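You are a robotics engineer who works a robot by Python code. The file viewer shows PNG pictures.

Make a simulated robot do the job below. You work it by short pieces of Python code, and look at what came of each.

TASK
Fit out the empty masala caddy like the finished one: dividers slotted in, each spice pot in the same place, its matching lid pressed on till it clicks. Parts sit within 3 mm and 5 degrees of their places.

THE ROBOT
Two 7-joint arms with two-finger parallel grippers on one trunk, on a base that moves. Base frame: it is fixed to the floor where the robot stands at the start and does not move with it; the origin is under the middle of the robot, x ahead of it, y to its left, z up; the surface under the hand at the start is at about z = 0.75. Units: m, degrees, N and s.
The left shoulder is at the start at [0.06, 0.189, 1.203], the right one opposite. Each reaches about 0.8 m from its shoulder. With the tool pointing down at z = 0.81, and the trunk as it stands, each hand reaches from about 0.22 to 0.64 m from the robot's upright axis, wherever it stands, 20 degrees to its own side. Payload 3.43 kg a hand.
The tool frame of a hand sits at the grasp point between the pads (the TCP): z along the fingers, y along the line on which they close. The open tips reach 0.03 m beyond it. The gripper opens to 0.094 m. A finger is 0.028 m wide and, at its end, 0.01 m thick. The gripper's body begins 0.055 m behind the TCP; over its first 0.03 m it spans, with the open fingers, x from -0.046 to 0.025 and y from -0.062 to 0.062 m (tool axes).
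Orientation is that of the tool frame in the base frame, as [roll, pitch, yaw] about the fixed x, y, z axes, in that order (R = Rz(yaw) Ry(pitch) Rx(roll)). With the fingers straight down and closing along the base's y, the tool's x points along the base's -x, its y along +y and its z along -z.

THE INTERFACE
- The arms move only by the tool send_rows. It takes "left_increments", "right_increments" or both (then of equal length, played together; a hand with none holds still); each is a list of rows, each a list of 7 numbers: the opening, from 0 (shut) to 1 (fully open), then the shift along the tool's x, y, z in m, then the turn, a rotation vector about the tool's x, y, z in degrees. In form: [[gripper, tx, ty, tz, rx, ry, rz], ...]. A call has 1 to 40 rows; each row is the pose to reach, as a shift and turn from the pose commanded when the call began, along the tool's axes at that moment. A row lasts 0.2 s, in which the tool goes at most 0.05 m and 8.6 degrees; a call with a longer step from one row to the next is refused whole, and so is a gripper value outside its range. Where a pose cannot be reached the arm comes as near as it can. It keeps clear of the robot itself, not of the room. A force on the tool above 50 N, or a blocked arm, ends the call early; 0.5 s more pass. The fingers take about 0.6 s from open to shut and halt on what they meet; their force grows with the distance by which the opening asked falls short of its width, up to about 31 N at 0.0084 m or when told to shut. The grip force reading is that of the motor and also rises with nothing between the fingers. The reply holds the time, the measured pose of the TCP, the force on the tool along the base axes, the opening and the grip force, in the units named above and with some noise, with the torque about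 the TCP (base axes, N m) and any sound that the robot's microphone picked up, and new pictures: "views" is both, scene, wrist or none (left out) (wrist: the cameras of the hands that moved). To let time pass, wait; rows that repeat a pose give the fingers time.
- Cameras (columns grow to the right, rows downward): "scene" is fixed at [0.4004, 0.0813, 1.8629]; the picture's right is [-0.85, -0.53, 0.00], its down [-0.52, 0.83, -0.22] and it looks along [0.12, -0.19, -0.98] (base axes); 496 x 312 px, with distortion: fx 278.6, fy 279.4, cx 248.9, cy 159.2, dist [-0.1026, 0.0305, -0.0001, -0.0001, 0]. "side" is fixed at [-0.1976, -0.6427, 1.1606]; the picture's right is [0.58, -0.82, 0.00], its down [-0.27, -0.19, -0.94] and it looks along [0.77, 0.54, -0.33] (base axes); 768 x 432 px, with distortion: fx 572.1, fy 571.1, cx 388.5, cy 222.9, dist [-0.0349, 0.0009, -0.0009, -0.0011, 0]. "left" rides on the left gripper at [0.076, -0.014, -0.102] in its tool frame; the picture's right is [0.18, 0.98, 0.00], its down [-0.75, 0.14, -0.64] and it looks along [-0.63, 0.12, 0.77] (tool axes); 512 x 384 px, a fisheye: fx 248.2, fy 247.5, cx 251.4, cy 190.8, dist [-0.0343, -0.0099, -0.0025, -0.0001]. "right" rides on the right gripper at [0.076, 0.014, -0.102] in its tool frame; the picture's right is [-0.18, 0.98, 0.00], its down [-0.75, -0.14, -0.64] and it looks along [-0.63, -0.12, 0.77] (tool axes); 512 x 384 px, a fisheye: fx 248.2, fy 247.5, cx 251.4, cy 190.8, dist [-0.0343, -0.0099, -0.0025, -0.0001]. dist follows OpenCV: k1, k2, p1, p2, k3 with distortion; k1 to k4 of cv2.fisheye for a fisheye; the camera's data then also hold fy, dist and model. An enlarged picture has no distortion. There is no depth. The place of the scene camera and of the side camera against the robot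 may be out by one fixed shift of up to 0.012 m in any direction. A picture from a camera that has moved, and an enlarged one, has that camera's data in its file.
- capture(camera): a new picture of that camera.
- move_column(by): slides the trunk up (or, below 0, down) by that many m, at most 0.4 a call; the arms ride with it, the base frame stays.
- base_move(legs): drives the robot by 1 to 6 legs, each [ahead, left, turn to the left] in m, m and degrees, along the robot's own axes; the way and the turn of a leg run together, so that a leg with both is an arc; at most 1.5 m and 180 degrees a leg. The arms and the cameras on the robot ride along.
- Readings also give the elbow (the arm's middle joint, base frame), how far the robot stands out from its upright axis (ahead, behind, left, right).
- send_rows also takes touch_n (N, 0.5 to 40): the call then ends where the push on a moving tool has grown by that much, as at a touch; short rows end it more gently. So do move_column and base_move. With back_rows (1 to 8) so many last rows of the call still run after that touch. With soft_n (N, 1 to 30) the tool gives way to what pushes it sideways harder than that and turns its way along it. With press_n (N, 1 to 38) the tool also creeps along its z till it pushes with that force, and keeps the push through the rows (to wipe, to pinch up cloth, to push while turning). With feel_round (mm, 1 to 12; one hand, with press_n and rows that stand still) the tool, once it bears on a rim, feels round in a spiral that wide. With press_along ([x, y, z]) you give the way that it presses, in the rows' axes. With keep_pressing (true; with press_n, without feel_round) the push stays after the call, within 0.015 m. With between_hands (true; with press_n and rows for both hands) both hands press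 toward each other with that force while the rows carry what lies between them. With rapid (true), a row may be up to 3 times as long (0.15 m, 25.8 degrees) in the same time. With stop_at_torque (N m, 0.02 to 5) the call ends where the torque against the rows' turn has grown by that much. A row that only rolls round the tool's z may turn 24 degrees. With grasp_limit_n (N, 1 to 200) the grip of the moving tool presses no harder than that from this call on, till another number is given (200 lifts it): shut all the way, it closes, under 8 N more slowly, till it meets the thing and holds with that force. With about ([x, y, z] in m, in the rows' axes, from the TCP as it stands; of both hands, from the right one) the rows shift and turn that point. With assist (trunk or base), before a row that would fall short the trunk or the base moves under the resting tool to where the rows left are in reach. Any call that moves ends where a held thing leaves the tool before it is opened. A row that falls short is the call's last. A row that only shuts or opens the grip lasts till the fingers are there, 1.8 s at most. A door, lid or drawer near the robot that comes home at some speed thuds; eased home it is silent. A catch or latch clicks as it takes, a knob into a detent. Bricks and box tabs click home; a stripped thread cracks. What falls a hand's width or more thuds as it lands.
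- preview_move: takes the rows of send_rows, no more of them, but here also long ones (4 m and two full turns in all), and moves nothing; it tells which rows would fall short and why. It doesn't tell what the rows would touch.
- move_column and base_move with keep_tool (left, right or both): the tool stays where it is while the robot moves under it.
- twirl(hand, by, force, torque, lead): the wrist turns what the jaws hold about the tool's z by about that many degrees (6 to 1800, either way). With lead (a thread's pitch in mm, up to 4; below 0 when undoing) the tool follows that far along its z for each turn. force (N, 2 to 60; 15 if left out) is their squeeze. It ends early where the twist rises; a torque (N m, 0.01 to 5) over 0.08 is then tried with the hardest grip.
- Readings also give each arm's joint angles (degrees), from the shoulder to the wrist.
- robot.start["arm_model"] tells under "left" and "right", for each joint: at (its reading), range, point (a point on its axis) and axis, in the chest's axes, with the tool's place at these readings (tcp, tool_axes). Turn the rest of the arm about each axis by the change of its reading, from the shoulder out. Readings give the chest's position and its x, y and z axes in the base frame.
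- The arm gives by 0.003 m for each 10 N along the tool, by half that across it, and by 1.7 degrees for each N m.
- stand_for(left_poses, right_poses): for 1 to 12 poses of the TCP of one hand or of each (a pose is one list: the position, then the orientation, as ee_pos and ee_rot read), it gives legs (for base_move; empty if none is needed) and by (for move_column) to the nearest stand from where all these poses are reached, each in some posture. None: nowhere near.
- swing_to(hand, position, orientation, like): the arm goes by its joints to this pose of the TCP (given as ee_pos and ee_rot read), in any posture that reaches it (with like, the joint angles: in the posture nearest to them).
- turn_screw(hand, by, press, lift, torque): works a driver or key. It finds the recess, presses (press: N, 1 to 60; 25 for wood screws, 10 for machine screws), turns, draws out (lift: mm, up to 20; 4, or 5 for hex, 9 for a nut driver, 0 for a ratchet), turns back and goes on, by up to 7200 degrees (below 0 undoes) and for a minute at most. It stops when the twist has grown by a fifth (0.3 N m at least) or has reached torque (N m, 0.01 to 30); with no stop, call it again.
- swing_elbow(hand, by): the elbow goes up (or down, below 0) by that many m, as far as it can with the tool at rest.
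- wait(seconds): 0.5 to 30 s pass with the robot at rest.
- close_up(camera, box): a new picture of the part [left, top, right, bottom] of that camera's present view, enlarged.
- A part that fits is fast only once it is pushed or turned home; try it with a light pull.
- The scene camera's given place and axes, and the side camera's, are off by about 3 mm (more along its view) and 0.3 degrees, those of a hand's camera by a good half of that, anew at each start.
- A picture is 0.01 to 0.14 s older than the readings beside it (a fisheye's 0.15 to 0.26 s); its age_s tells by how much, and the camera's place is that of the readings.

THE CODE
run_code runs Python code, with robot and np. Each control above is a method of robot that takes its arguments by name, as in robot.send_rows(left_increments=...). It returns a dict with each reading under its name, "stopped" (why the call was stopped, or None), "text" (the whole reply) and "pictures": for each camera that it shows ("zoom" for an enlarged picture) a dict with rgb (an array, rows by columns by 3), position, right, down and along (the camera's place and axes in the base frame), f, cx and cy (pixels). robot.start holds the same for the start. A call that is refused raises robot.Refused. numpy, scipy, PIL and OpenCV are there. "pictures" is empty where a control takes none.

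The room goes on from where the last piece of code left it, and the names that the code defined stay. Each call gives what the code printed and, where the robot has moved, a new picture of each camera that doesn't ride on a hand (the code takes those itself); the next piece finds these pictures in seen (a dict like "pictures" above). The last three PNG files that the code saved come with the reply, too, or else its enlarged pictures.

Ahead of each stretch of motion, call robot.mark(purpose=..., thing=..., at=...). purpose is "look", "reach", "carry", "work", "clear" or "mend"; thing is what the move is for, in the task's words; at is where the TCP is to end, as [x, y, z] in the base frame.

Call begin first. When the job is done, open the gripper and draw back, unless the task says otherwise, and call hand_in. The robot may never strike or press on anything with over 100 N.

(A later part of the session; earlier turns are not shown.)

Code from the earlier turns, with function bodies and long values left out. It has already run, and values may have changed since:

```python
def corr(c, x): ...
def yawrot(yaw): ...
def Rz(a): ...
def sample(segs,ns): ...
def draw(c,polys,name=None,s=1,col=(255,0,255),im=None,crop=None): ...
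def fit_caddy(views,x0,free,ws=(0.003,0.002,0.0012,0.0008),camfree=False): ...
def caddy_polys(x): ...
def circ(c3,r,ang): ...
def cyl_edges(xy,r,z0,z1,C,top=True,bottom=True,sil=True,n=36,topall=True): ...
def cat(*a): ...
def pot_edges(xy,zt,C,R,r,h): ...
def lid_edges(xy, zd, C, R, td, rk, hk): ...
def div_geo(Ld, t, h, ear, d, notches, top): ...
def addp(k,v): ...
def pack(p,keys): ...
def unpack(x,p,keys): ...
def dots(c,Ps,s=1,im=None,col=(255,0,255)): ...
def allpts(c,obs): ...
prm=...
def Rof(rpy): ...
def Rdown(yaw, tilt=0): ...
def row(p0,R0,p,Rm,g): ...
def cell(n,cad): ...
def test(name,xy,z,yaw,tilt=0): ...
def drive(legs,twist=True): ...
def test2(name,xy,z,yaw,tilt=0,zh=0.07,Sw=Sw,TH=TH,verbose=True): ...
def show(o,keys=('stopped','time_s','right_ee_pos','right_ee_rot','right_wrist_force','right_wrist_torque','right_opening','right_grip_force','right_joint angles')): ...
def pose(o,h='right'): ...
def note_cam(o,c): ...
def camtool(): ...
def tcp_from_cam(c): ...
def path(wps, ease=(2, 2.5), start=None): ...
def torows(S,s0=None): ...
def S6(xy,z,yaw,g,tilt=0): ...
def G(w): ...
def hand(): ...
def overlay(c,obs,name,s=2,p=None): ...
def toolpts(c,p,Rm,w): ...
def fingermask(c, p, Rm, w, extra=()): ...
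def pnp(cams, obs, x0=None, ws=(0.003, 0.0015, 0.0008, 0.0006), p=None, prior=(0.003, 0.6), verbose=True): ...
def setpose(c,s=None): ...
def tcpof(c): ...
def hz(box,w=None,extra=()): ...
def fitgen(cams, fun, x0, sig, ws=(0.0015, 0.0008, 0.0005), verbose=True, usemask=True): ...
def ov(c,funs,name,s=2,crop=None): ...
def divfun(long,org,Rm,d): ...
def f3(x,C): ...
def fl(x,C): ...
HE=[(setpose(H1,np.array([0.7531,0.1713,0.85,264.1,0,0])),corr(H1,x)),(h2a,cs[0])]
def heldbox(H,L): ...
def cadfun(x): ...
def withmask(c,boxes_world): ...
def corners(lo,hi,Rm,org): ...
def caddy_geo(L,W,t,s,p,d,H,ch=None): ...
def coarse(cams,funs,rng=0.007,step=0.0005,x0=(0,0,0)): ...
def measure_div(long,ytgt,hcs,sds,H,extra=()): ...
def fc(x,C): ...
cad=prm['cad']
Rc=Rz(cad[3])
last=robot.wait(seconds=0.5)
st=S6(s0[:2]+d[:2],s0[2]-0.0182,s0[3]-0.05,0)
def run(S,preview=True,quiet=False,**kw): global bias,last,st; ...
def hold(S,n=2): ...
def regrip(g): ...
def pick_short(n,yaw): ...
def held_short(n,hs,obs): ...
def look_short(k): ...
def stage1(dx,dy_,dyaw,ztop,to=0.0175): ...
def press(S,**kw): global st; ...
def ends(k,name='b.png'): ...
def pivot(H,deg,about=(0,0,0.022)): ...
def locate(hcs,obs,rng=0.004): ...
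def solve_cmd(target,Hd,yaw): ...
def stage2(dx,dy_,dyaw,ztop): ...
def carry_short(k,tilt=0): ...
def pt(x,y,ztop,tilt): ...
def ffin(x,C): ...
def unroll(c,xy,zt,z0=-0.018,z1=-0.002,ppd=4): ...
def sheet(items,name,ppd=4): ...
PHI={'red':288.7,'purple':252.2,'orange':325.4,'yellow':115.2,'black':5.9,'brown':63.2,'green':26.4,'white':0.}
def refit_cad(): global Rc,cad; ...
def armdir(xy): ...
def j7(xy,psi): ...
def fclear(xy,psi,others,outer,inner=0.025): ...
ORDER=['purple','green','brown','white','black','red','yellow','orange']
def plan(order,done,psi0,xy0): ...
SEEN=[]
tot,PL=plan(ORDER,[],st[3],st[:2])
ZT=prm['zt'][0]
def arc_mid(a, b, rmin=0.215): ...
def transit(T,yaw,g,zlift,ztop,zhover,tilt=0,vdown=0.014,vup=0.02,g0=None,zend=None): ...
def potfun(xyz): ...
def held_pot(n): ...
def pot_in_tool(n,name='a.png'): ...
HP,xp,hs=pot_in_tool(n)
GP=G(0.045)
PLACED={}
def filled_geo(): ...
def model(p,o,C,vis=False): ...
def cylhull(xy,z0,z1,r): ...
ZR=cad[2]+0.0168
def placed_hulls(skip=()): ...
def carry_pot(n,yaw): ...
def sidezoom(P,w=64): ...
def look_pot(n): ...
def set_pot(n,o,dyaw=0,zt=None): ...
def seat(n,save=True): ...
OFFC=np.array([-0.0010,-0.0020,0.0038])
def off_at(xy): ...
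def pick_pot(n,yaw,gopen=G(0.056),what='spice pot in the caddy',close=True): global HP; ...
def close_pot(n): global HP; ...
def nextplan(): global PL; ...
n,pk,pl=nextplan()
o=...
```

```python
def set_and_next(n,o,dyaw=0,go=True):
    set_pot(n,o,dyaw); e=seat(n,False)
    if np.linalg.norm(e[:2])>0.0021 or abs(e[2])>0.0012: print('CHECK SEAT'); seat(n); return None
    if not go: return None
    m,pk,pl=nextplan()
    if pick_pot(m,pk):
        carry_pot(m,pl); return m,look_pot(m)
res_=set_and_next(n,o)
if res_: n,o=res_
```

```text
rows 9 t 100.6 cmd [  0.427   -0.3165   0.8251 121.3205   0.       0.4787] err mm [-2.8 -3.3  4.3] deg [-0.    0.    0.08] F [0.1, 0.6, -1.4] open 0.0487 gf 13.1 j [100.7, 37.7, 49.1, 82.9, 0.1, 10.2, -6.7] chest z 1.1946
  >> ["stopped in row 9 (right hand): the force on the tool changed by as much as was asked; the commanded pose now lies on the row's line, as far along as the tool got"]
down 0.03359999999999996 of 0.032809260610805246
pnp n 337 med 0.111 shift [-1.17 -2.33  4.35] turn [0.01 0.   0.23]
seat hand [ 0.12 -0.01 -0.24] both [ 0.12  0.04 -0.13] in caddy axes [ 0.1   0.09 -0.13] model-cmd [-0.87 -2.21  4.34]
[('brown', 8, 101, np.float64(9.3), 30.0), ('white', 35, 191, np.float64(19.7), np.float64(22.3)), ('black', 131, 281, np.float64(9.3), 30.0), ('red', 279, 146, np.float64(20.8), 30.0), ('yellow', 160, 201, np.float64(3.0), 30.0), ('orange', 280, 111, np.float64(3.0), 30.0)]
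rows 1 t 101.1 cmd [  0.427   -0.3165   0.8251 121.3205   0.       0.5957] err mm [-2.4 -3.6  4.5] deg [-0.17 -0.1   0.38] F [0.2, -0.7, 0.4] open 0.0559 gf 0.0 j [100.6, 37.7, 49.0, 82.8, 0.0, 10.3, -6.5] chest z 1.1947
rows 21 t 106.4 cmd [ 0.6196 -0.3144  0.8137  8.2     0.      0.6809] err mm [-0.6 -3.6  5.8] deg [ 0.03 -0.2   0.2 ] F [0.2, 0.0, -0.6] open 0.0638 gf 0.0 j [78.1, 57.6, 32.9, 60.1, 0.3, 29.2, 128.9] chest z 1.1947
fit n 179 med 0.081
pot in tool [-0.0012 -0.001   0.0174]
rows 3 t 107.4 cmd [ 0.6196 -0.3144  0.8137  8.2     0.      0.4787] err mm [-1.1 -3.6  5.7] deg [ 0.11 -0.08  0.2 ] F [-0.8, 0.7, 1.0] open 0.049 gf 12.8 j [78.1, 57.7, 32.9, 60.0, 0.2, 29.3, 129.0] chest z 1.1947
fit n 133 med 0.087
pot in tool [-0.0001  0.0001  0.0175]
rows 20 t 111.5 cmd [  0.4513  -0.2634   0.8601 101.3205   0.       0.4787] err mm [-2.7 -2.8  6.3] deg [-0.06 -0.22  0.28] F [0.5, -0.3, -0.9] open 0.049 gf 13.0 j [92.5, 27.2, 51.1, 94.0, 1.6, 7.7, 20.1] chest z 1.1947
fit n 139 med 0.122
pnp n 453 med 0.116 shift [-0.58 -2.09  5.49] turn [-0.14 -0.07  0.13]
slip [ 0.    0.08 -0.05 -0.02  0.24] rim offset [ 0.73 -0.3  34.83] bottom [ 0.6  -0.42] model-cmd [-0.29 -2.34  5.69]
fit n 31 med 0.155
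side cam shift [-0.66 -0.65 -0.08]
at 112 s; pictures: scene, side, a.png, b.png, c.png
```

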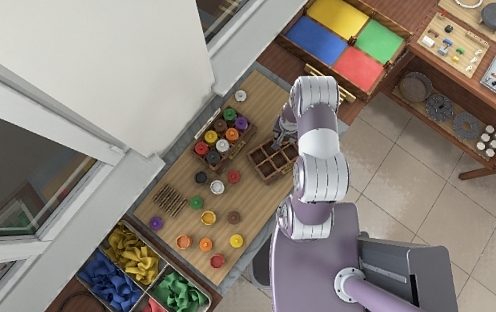

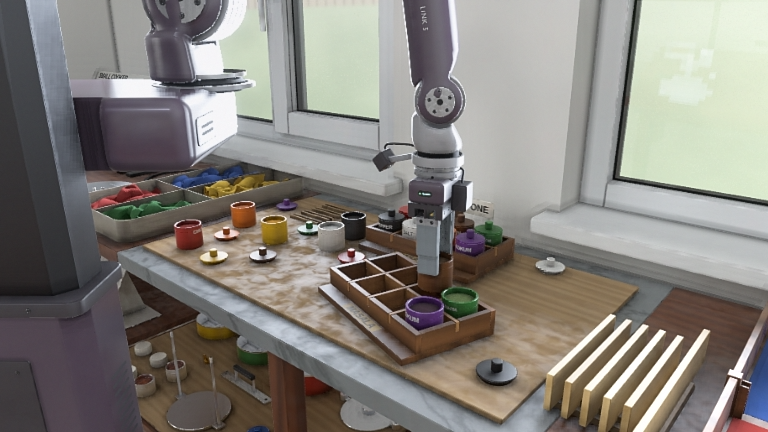

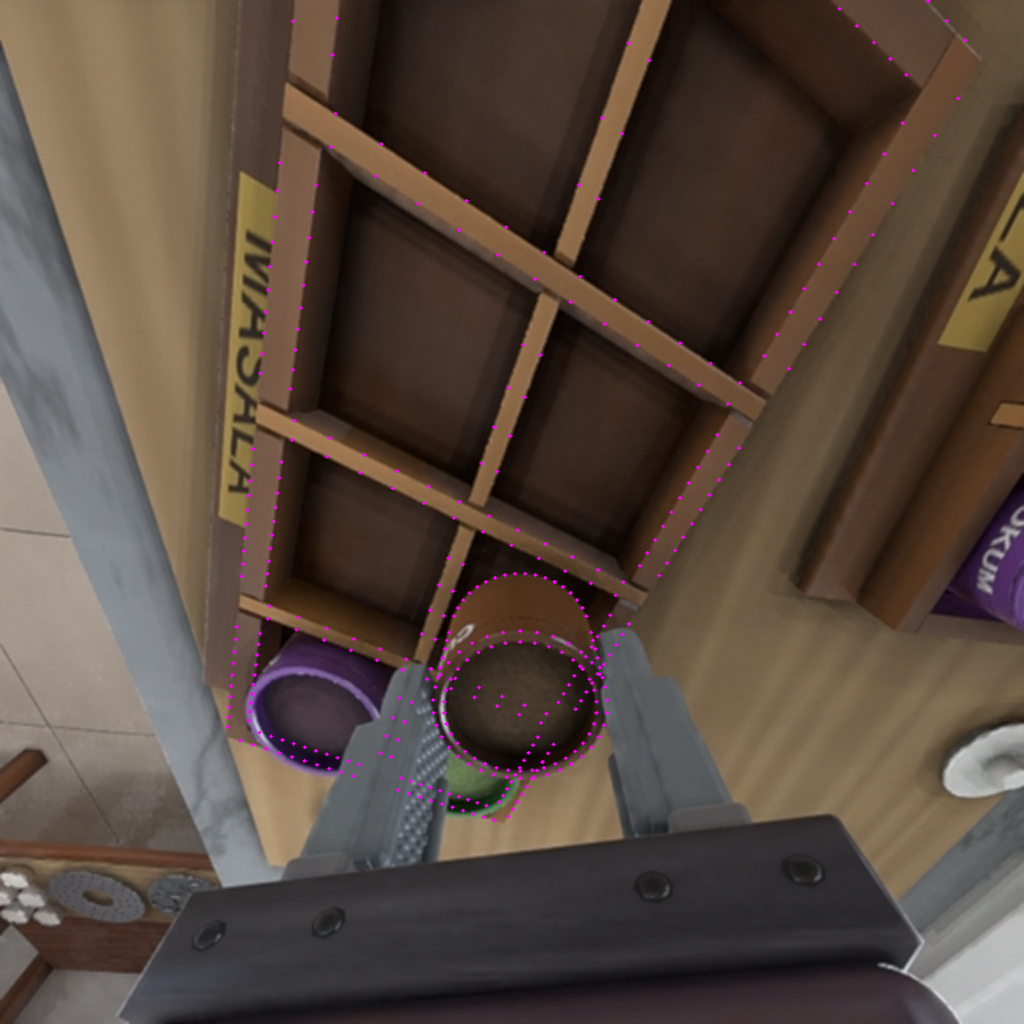

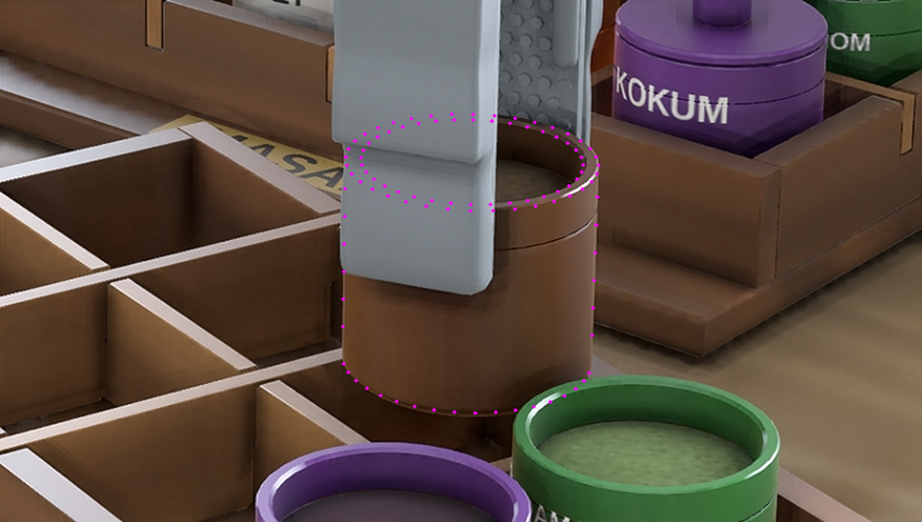

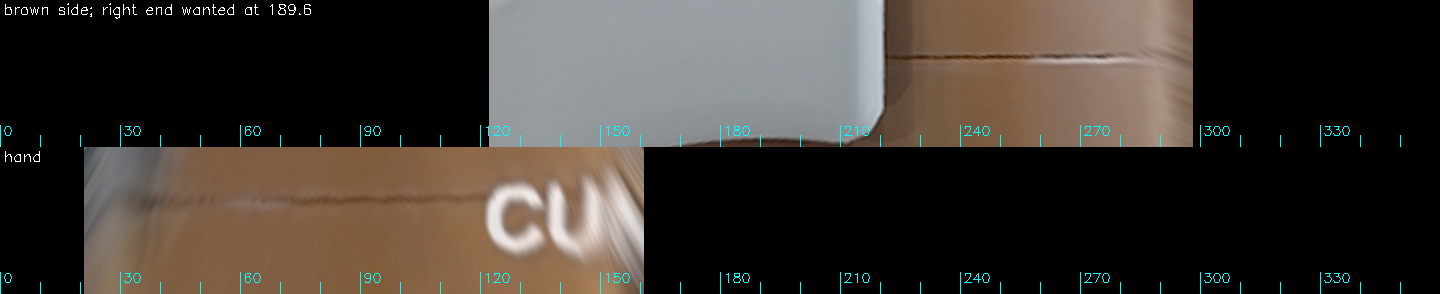

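```python
def upd_off():
    global OFFC
    a,b=HE[-1]; m=tcpof(b)[0]-a['st'][:3]; OFFC=np.r_[0.6*OFFC[:2]+0.4*m[:2],m[2]+0.0012]; print('OFFC',OFFC)
upd_off()
set_pot(n,o*[0.7,0.7,1],0); e=seat(n,False)
if np.linalg.norm(e[:2])<0.0021 and abs(e[2])<0.0012:
    n='white'; pk=35.
    if pick_pot(n,pk):
        HP,xp,hs=pot_in_tool(n); sheet([('white',unroll(hs[1],xp[:2],xp[2]))],'c.png')
```

```text
OFFC [-0.0007 -0.0021  0.0069]
rows 9 t 113.9 cmd [  0.4508  -0.2632   0.8259 101.3205   0.       0.4787] err mm [-2.  -2.3  5.9] deg [-0.06 -0.22  0.28] F [0.7, -0.5, -0.6] open 0.049 gf 12.9 j [92.6, 33.7, 52.4, 89.1, 2.6, 4.7, 18.9] chest z 1.1946
  >> ["stopped in row 9 (right hand): the force on the tool changed by as much as was asked; the commanded pose now lies on the row's line, as far along as the tool got"]
down 0.034599999999999964 of 0.034833369019587
pnp n 381 med 0.088 shift [-0.64 -2.67  5.24] turn [-0.08 -0.03  0.1 ]
seat hand [ 0.11 -0.63  0.18] both [ 0.13 -0.83 -0.16] in caddy axes [ 0.45 -0.71 -0.16] model-cmd [-0.45 -2.81  5.35]
rows 1 t 114.5 cmd [  0.4508  -0.2632   0.8259 101.3205   0.       0.5957] err mm [-2.  -2.9  5.1] deg [-0.06 -0.22  0.28] F [0.2, 0.3, 0.4] open 0.0559 gf 0.1 j [92.5, 33.6, 52.4, 89.3, 2.5, 4.6, 19.2] chest z 1.1947
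rows 16 t 118.8 cmd [ 0.5701  0.034   0.8108 35.      0.      0.6809] err mm [-2.1 -2.2  4.6] deg [-0.14  0.02 -0.2 ] F [0.2, 0.0, 0.4] open 0.063 gf 0.0 j [27.5, 29.2, 63.6, 83.0, 0.0, 4.1, 153.3] chest z 1.192
fit n 173 med 0.079
pot in tool [0.0002 0.0006 0.0145]
rows 3 t 120.0 cmd [ 0.5701  0.034   0.8108 35.      0.      0.4787] err mm [-2.2 -1.8  4.9] deg [-0.2   0.11 -0.2 ] F [-0.8, -1.8, 2.3] open 0.0491 gf 15.3 j [27.4, 29.3, 63.6, 82.8, -1.1, 4.4, 154.5] chest z 1.1921
fit n 125 med 0.061
pot in tool [0.0008 0.0001 0.014 ]
fit n 125 med 0.062
pot in tool [0.0008 0.0001 0.014 ]
at 120 s; pictures: scene, side, b.png, a.png, c.png
```

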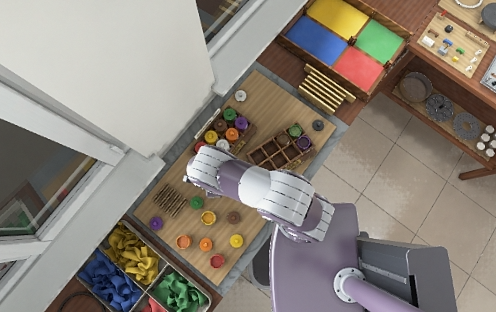

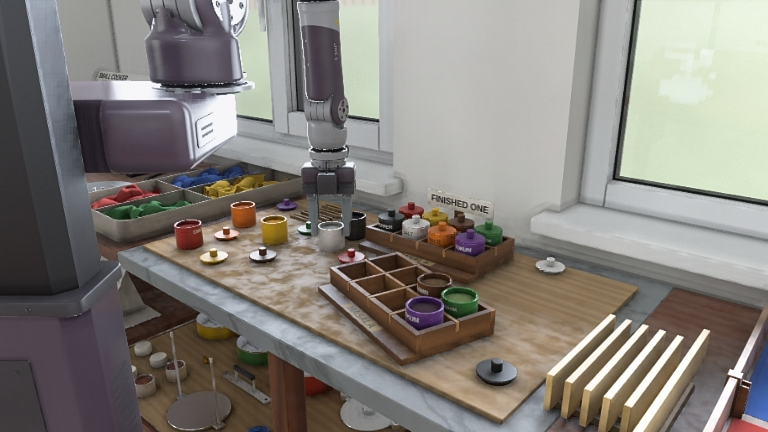

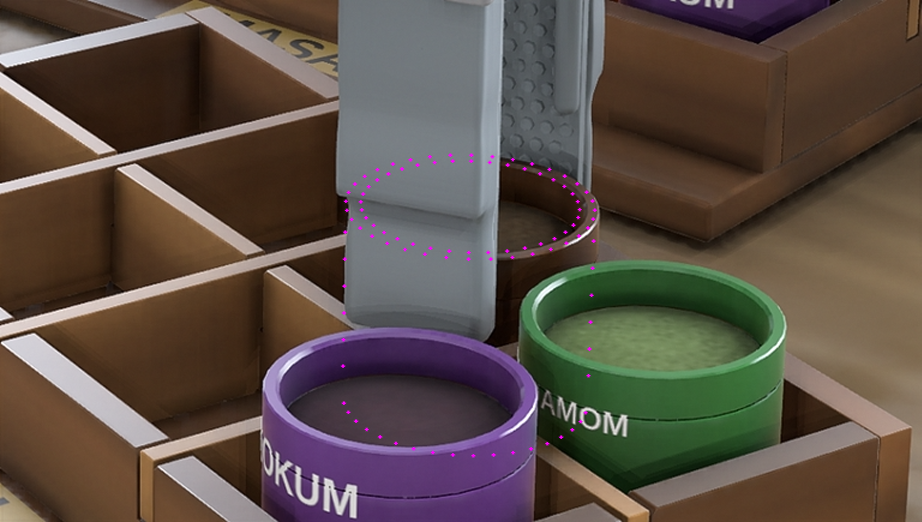

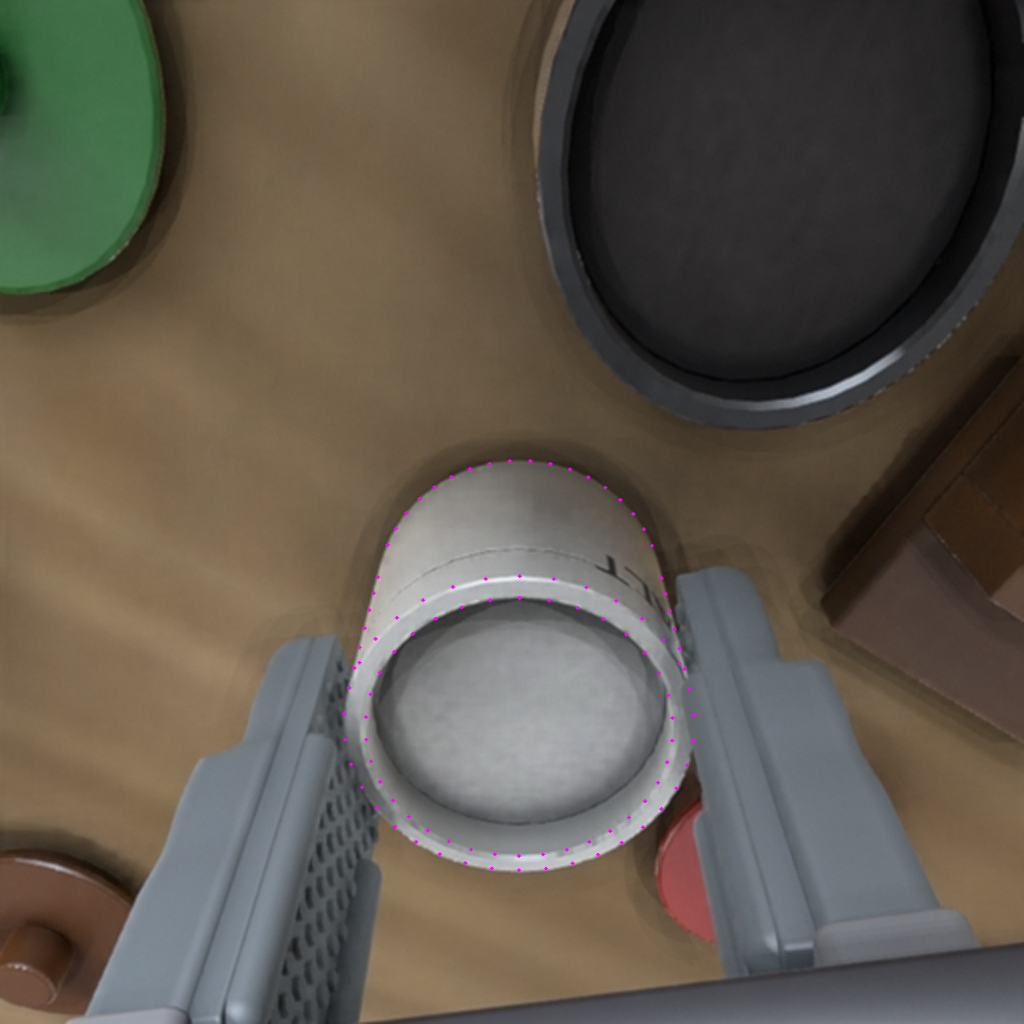

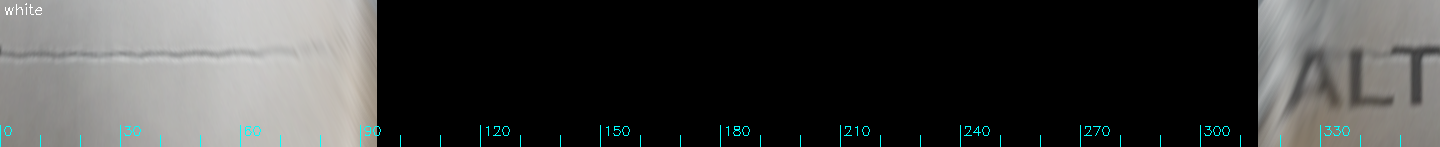

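```python
PHI['white']=-25.2; SEEN.append('white'); OFFC[2]=0.005
def upd_off():
    global OFFC
    a,b=HE[-1]; m=tcpof(b)[0]-a['st'][:3]; OFFC=np.r_[0.6*OFFC[:2]+0.4*m[:2],m[2]+0.0002]; print('OFFC',OFFC)
pl=pk+cad[3]+180-PHI[n]; print(pl)
carry_pot(n,pl); o=look_pot(n); upd_off()
```

```text
216.52050166318202
rows 31 t 126.3 cmd [  0.4215  -0.1852   0.8555 216.5205   0.       0.4787] err mm [-1.2 -4.8  5.4] deg [-0.24 -0.18  0.08] F [-0.9, 0.0, -1.0] open 0.0491 gf 15.4 j [87.8, 10.0, 72.0, 97.8, -57.7, 0.0, -31.1] chest z 1.1923
fit n 141 med 0.134
pnp n 293 med 0.119 shift [-0.79 -2.84  5.1 ] turn [-0.07 -0.23  0.09]
slip [-0.28 -0.07  0.52 -0.15  0.03] rim offset [ 0.05 -0.81 33.86] bottom [ 0.2  -0.98] model-cmd [-0.44 -2.86  5.34]
fit n 79 med 0.122
side cam shift [-0.91 -1.02 -0.02]
OFFC [-0.0006 -0.0024  0.0055]
at 126 s; pictures: scene, side, a.png, b.png, c.png
```

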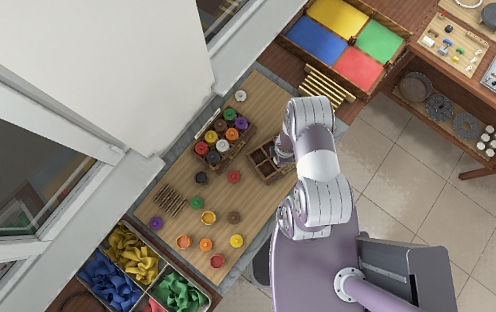

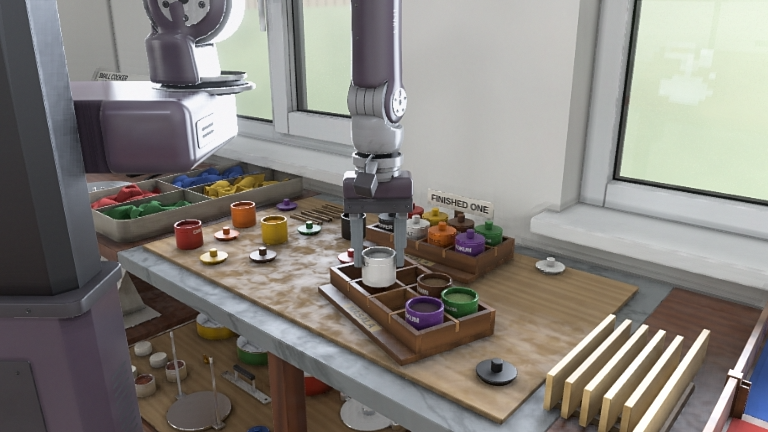

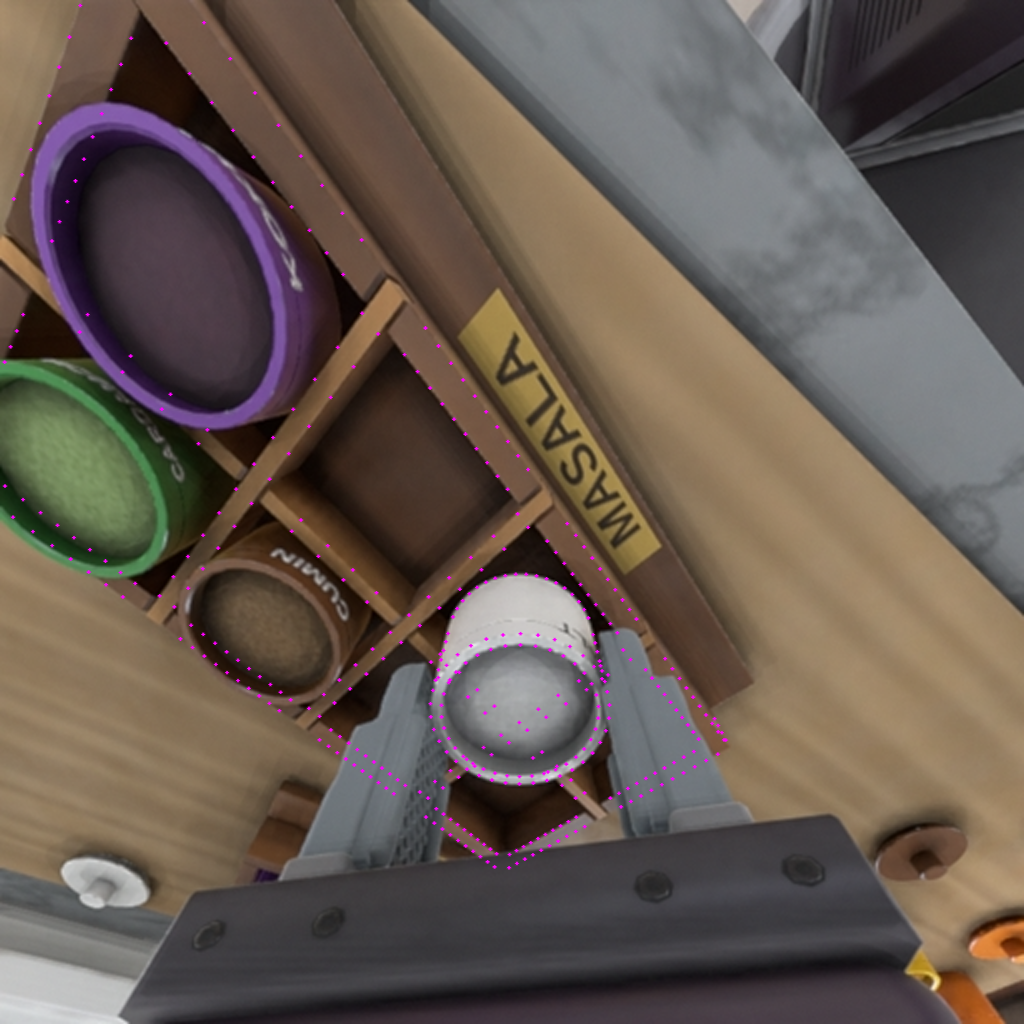

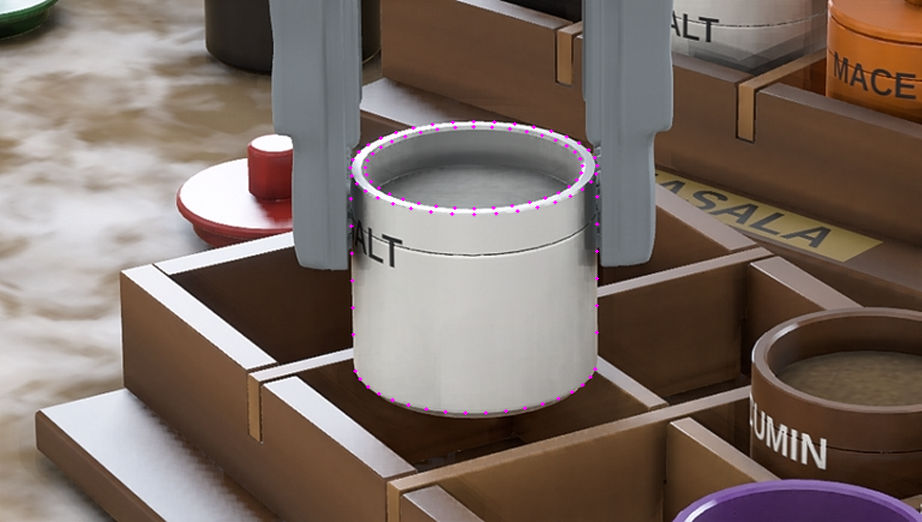

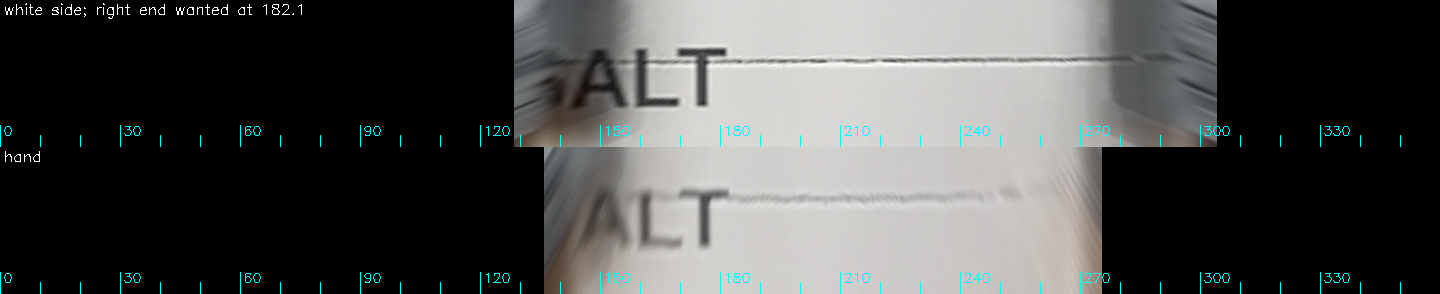

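```python
res_=set_and_next(n,o*[0.8,0.9,1],0.3)
if res_: n,o=res_; upd_off()
```

```text
rows 9 t 128.7 cmd [  0.4214  -0.1844   0.8228 216.8205   0.       0.4787] err mm [-1.  -4.4  5.2] deg [-0.02 -0.14  0.28] F [-0.6, -0.4, -0.8] open 0.0491 gf 15.8 j [87.9, 12.2, 81.1, 86.6, -57.8, 0.0, -31.4] chest z 1.1922
  >> ["stopped in row 9 (right hand): the force on the tool changed by as much as was asked; the commanded pose now lies on the row's line, as far along as the tool got"]
down 0.03290000000000004 of 0.03385739946669275
pnp n 235 med 0.108 shift [-0.29 -3.94  5.34] turn [0.11 0.08 0.21]
seat hand [-0.15 -0.57  1.01] both [ 0.11 -0.45  0.45] in caddy axes [ 0.28 -0.37  0.45] model-cmd [-0.55 -3.5   5.32]
[('black', 131, 281, np.float64(9.3), 30.0), ('red', 279, 146, np.float64(20.8), 30.0), ('yellow', 160, 201, np.float64(3.0), 30.0), ('orange', 280, 111, np.float64(3.0), 30.0)]
rows 1 t 129.6 cmd [  0.4214  -0.1844   0.8228 216.8205   0.       0.5957] err mm [-1.9 -2.5  6.5] deg [ 0.06 -0.08  0.28] F [0.5, -0.7, 1.5] open 0.0559 gf 0.3 j [87.7, 12.2, 81.2, 86.6, -57.7, 0.0, -31.4] chest z 1.1923
rows 18 t 133.5 cmd [  0.6424   0.0377   0.8122 130.9      0.       0.6809] err mm [-1.2 -2.5  4.3] deg [-0.29 -0.12  0.1 ] F [-0.3, -0.3, 0.8] open 0.0641 gf 0.0 j [28.6, 47.5, 36.5, 85.7, -1.3, 10.1, 57.3] chest z 1.1922
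fit n 183 med 0.1
pot in tool [0.0011 0.0003 0.0155]
rows 3 t 134.7 cmd [  0.6424   0.0377   0.8122 130.9      0.       0.4787] err mm [-0.8 -2.3  4.6] deg [-0.36 -0.05  0.1 ] F [0.0, 0.6, 0.8] open 0.0492 gf 12.7 j [28.5, 47.5, 36.4, 85.6, -1.8, 10.4, 57.9] chest z 1.1922
fit n 125 med 0.115
pot in tool [0.0014 0.0001 0.0146]
rows 27 t 140.2 cmd [  0.4441  -0.1299   0.8556 281.3205   0.       0.4787] err mm [-2.4 -2.8  4.4] deg [-0.49 -0.1  -0.12] F [-0.8, -0.3, -0.8] open 0.0492 gf 12.6 j [72.6, 0.8, 82.2, 96.5, -66.1, 0.3, -72.0] chest z 1.1932
fit n 142 med 0.167
pnp n 378 med 0.11 shift [-1.74 -0.55  4.9 ] turn [-0.37 -0.14 -0.27]
slip [-0.02 -0.26  0.32 -0.41 -0.06] rim offset [-0.5   0.87 32.18] bottom [-0.35  0.27] model-cmd [-1.11 -1.2   4.39]
fit n 23 med 0.169
side cam shift [ 0.12 -0.67 -0.54]
OFFC [-0.0008 -0.0019  0.0046]
at 140 s; pictures: scene, side, a.png, b.png, c.png
```

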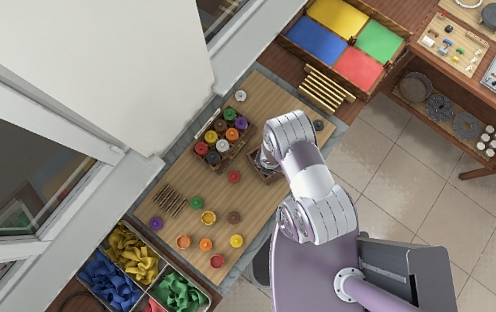

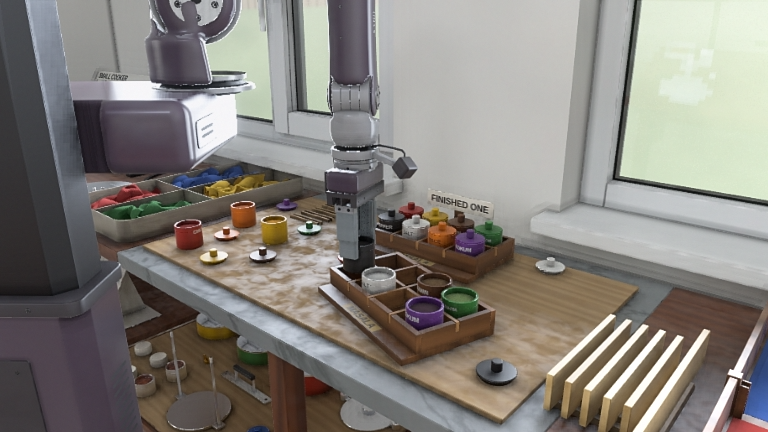

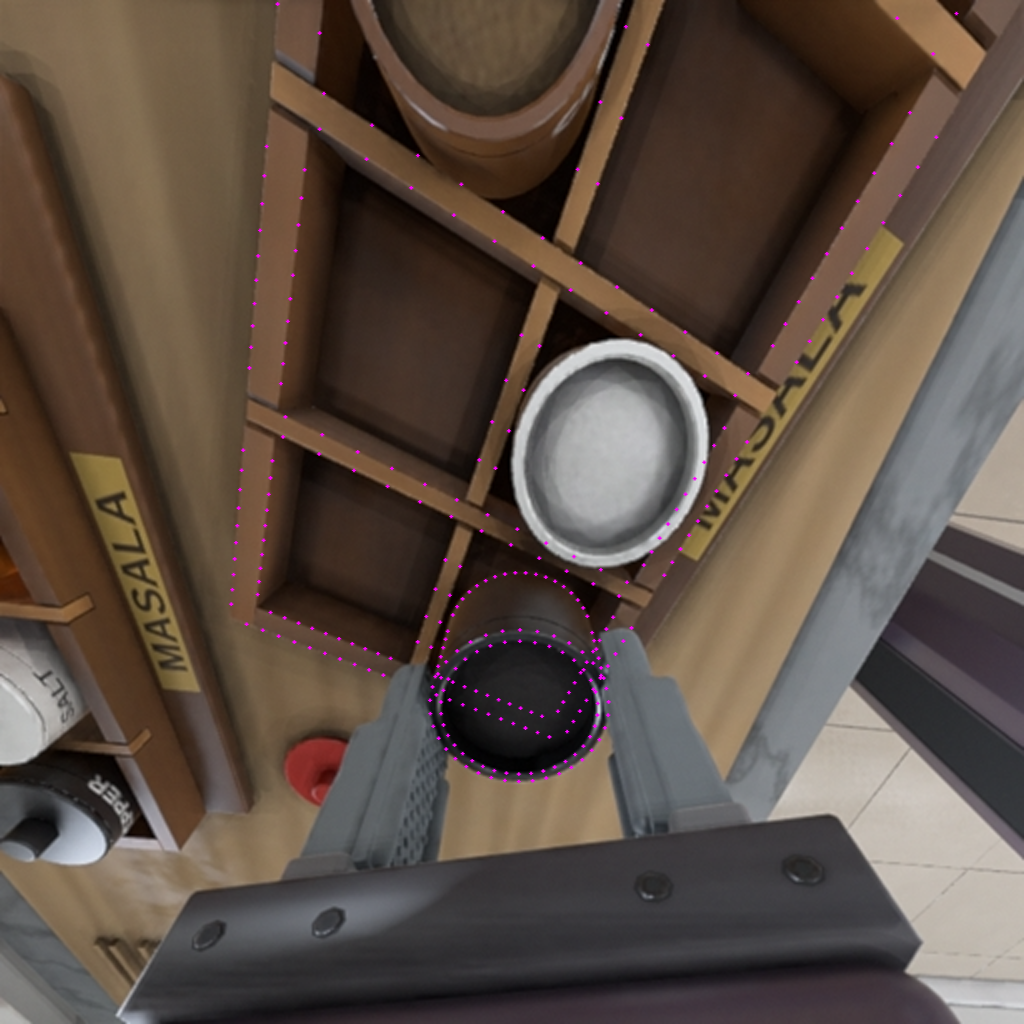

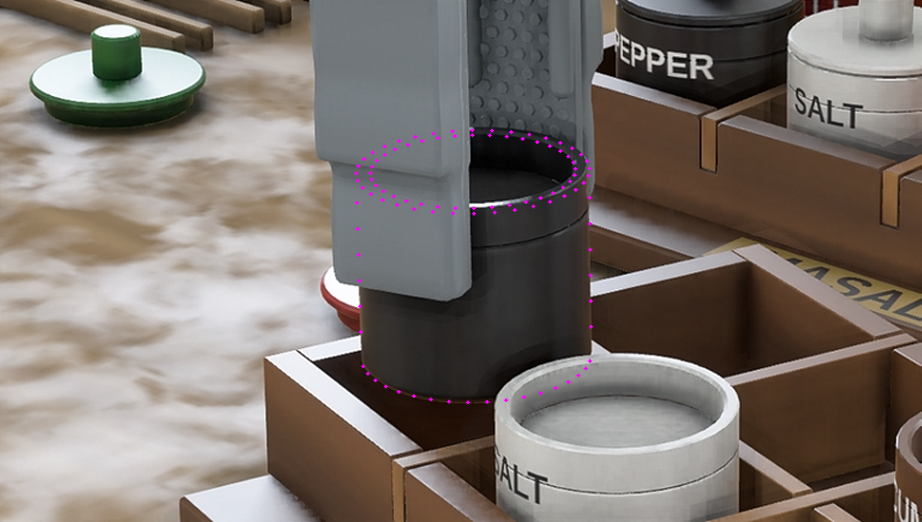

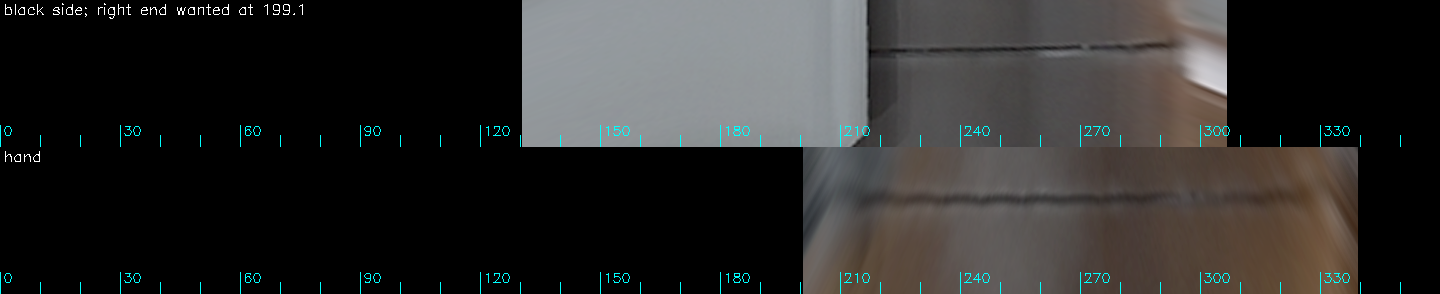

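```python
res_=set_and_next(n,o*[0.7,0.7,1],0.2)
if res_: n,o=res_; upd_off()
```

```text
rows 9 t 142.9 cmd [  0.4444  -0.1303   0.8238 281.5205   0.       0.4787] err mm [-2.9 -2.8  4.6] deg [-0.39 -0.08  0.08] F [0.8, -1.6, -0.9] open 0.0492 gf 12.7 j [73.0, 3.7, 90.8, 85.1, -66.7, 0.3, -72.2] chest z 1.1932
  >> ["stopped in row 9 (right hand): the force on the tool changed by as much as was asked; the commanded pose now lies on the row's line, as far along as the tool got"]
down 0.03159999999999996 of 0.03218292154394664
pnp n 313 med 0.088 shift [-0.92 -2.1   4.49] turn [-0.34 -0.11 -0.01]
seat hand [ 0.23 -0.85 -0.24] both [ 0.28 -1.05  0.06] in caddy axes [ 0.68 -0.85  0.06] model-cmd [-0.71 -2.71  4.01]
[('red', 279, 146, np.float64(20.8), 30.0), ('yellow', 160, 201, np.float64(3.0), 30.0), ('orange', 280, 111, np.float64(3.0), 30.0)]
rows 1 t 143.4 cmd [  0.4444  -0.1303   0.8238 281.5205   0.       0.5957] err mm [-2.5 -3.8  5.2] deg [ 0.   -0.51  0.18] F [-1.0, 0.1, 1.8] open 0.056 gf 0.3 j [73.7, 3.5, 91.1, 85.1, -67.0, -0.2, -72.6] chest z 1.1932
rows 17 t 147.5 cmd [  0.4199   0.2646   0.8133 278.7      0.       0.6809] err mm [-2.1 -3.3  3.5] deg [-0.48 -0.17  0.  ] F [1.0, 0.0, 0.5] open 0.0639 gf 0.0 j [-27.9, 41.0, 44.0, 94.1, -14.9, 1.2, -20.4] chest z 1.1925
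fit n 178 med 0.133
pot in tool [-0.0001  0.0002  0.0144]
rows 3 t 148.9 cmd [  0.4199   0.2646   0.8133 278.7      0.       0.4787] err mm [-2.5 -2.2  2.5] deg [-0.18 -0.13  0.1 ] F [-0.5, -0.2, 0.7] open 0.049 gf 12.5 j [-27.7, 40.5, 44.9, 93.8, -15.0, 0.9, -20.4] chest z 1.1925
fit n 123 med 0.133
pot in tool [-0.0011  0.0002  0.0142]
rows 25 t 154.5 cmd [  0.4976  -0.1551   0.856  146.3205   0.       0.4787] err mm [-2.2 -1.9  3.6] deg [ 0.08 -0.06 -0.02] F [0.3, 0.2, -1.3] open 0.049 gf 13.1 j [70.2, 16.5, 65.2, 94.6, 1.0, 3.5, -2.0] chest z 1.1918
fit n 139 med 0.116
pnp n 362 med 0.134 shift [-0.35 -2.48  3.32] turn [-0.28 -0.09  0.05]
slip [-0.57  0.32  0.67 -0.14 -0.34] rim offset [ 0.12 -0.74 32.76] bottom [ 0.45 -1.07] model-cmd [-0.14 -2.93  3.68]
fit n 24 med 0.175
side cam shift [-0.94  0.53 -0.78]
OFFC [-0.0005 -0.0023  0.0039]
at 155 s; pictures: scene, side, a.png, b.png, c.png
```

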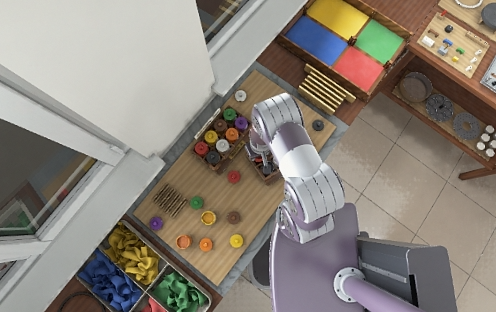

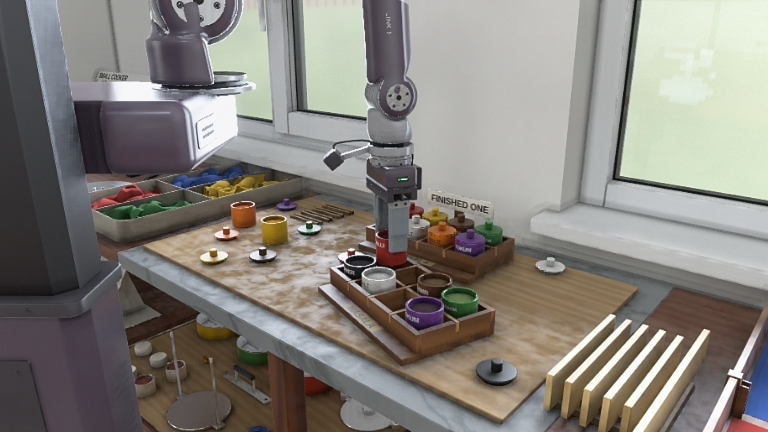

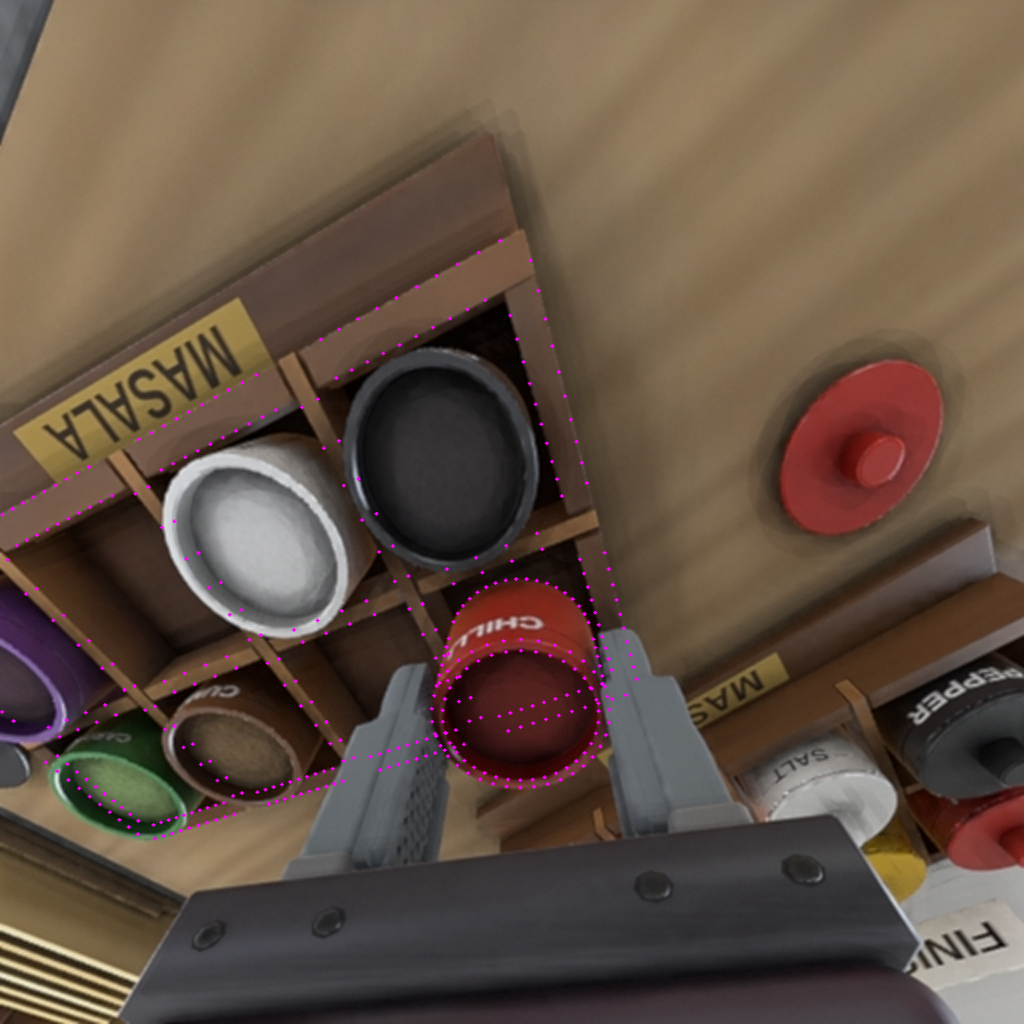

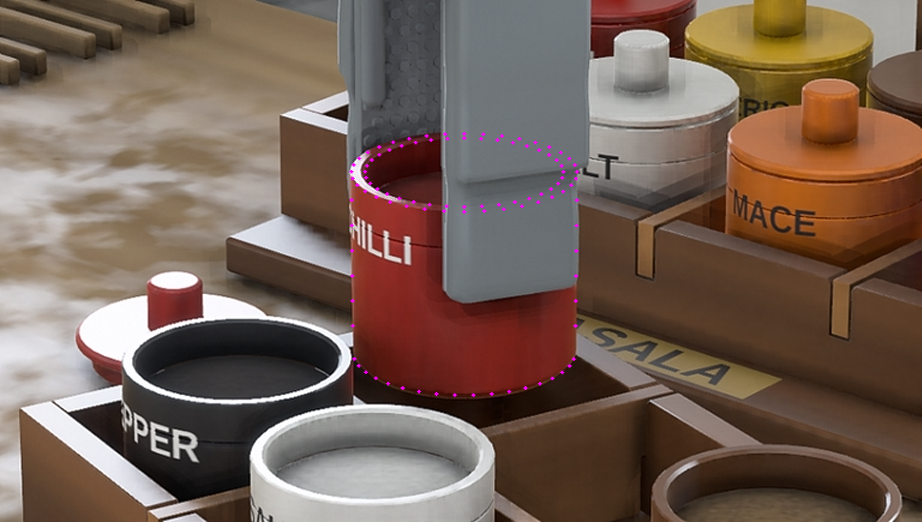

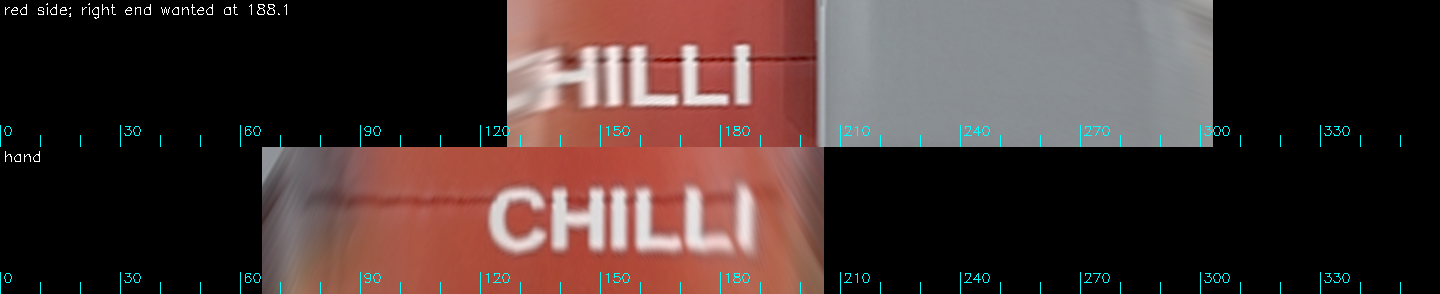

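```python
res_=set_and_next(n,o*[0.7,0.8,1],0.4)
if res_:
    n,o=res_; upd_off()
    for d in(-4,-2,0,2,4): print(d,[(m,round(fclear(cell(n,cad)-(Rdown(st[3])@HP)[:2],st[3]+d,[q],0.0375)*1e3,1)) for m,q in PLACED.items()])
```

```text
rows 9 t 157.0 cmd [  0.4974  -0.1543   0.8248 146.7205   0.       0.4787] err mm [-2.2 -3.4  3.4] deg [ 0.   -0.    0.28] F [0.0, 0.3, -1.0] open 0.049 gf 12.3 j [70.4, 15.6, 76.7, 82.4, 0.2, 5.1, -1.9] chest z 1.1874
  >> ["stopped in row 9 (right hand): the force on the tool changed by as much as was asked; the commanded pose now lies on the row's line, as far along as the tool got"]
down 0.031399999999999983 of 0.032763496888196464
pnp n 284 med 0.133 shift [-1.2  -2.41  2.54] turn [-0.21  0.08  0.1 ]
seat hand [-1.35  0.38  0.68] both [-1.39  0.41  0.78] in caddy axes [-1.43 -0.18  0.78] model-cmd [-1.24 -2.68  2.66]
[('yellow', 160, 201, np.float64(3.0), 30.0), ('orange', 280, 111, np.float64(3.0), 30.0)]
rows 1 t 157.5 cmd [  0.4974  -0.1543   0.8248 146.7205   0.       0.5957] err mm [-1.6 -1.8  3.7] deg [ 0.   -0.    0.28] F [0.2, 0.5, 0.6] open 0.056 gf 0.0 j [70.2, 17.3, 75.7, 82.6, 0.0, 4.4, -1.4] chest z 1.1912
rows 14 t 161.1 cmd [  0.5336   0.1494   0.814  160.2      0.       0.6809] err mm [-2.3 -3.5  3.1] deg [-0.32 -0.31 -0.2 ] F [1.1, -0.4, 1.2] open 0.0641 gf 0.0 j [3.4, 23.3, 71.7, 76.1, -2.6, 8.8, 54.9] chest z 1.1869
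fit n 183 med 0.107
pot in tool [0.0003 0.0007 0.0147]
rows 3 t 162.3 cmd [  0.5336   0.1494   0.814  160.2      0.       0.4787] err mm [-2.1 -2.5  4.7] deg [-0.19  0.07 -0.3 ] F [0.2, 0.2, 2.8] open 0.0495 gf 15.5 j [3.8, 23.6, 71.1, 76.3, -0.1, 9.0, 51.9] chest z 1.1869
fit n 126 med 0.122
pot in tool [0.0006 0.0002 0.015 ]
rows 17 t 166.4 cmd [  0.4753  -0.2091   0.8576 201.3205   0.       0.4787] err mm [-1.8 -4.   4.8] deg [-0.06 -0.13 -0.02] F [-0.5, 0.6, -0.8] open 0.0495 gf 15.1 j [82.3, 14.1, 68.4, 88.2, 0.2, 9.2, -68.2] chest z 1.1867
fit n 139 med 0.128
pnp n 320 med 0.151 shift [-1.36 -4.21  2.94] turn [-0.01 -0.24 -0.06]
slip [ 0.14 -0.01  0.29  0.21  0.43] rim offset [-0.17 -2.   32.67] bottom [-0.32 -1.84] model-cmd [-0.91 -4.31  3.26]
fit n 66 med 0.079
side cam shift [-0.36  0.66 -0.  ]
OFFC [-0.0007 -0.0031  0.0035]
-4 [('purple', 30.0), ('green', 30.0), ('brown', np.float64(1.6)), ('white', np.float64(6.2)), ('black', np.float64(19.8)), ('red', np.float64(-0.8))]
-2 [('purple', 30.0), ('green', 30.0), ('brown', np.float64(2.8)), ('white', np.float64(4.9)), ('black', np.float64(20.0)), ('red', np.float64(0.3))]
0 [('purple', 30.0), ('green', 30.0), ('brown', np.float64(3.9)), ('white', np.float64(3.7)), ('black', np.float64(20.0)), ('red', np.float64(1.5))]
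2 [('purple', 30.0), ('green', 30.0), ('brown', np.float64(5.2)), ('white', np.float64(2.5)), ('black', np.float64(20.0)), ('red', np.float64(2.7))]
4 [('purple', 30.0), ('green', 30.0), ('brown', np.float64(6.4)), ('white', np.float64(1.3)), ('black', np.float64(19.9)), ('red', np.float64(3.9))]
at 166 s; pictures: scene, side, a.png, b.png, c.png
```

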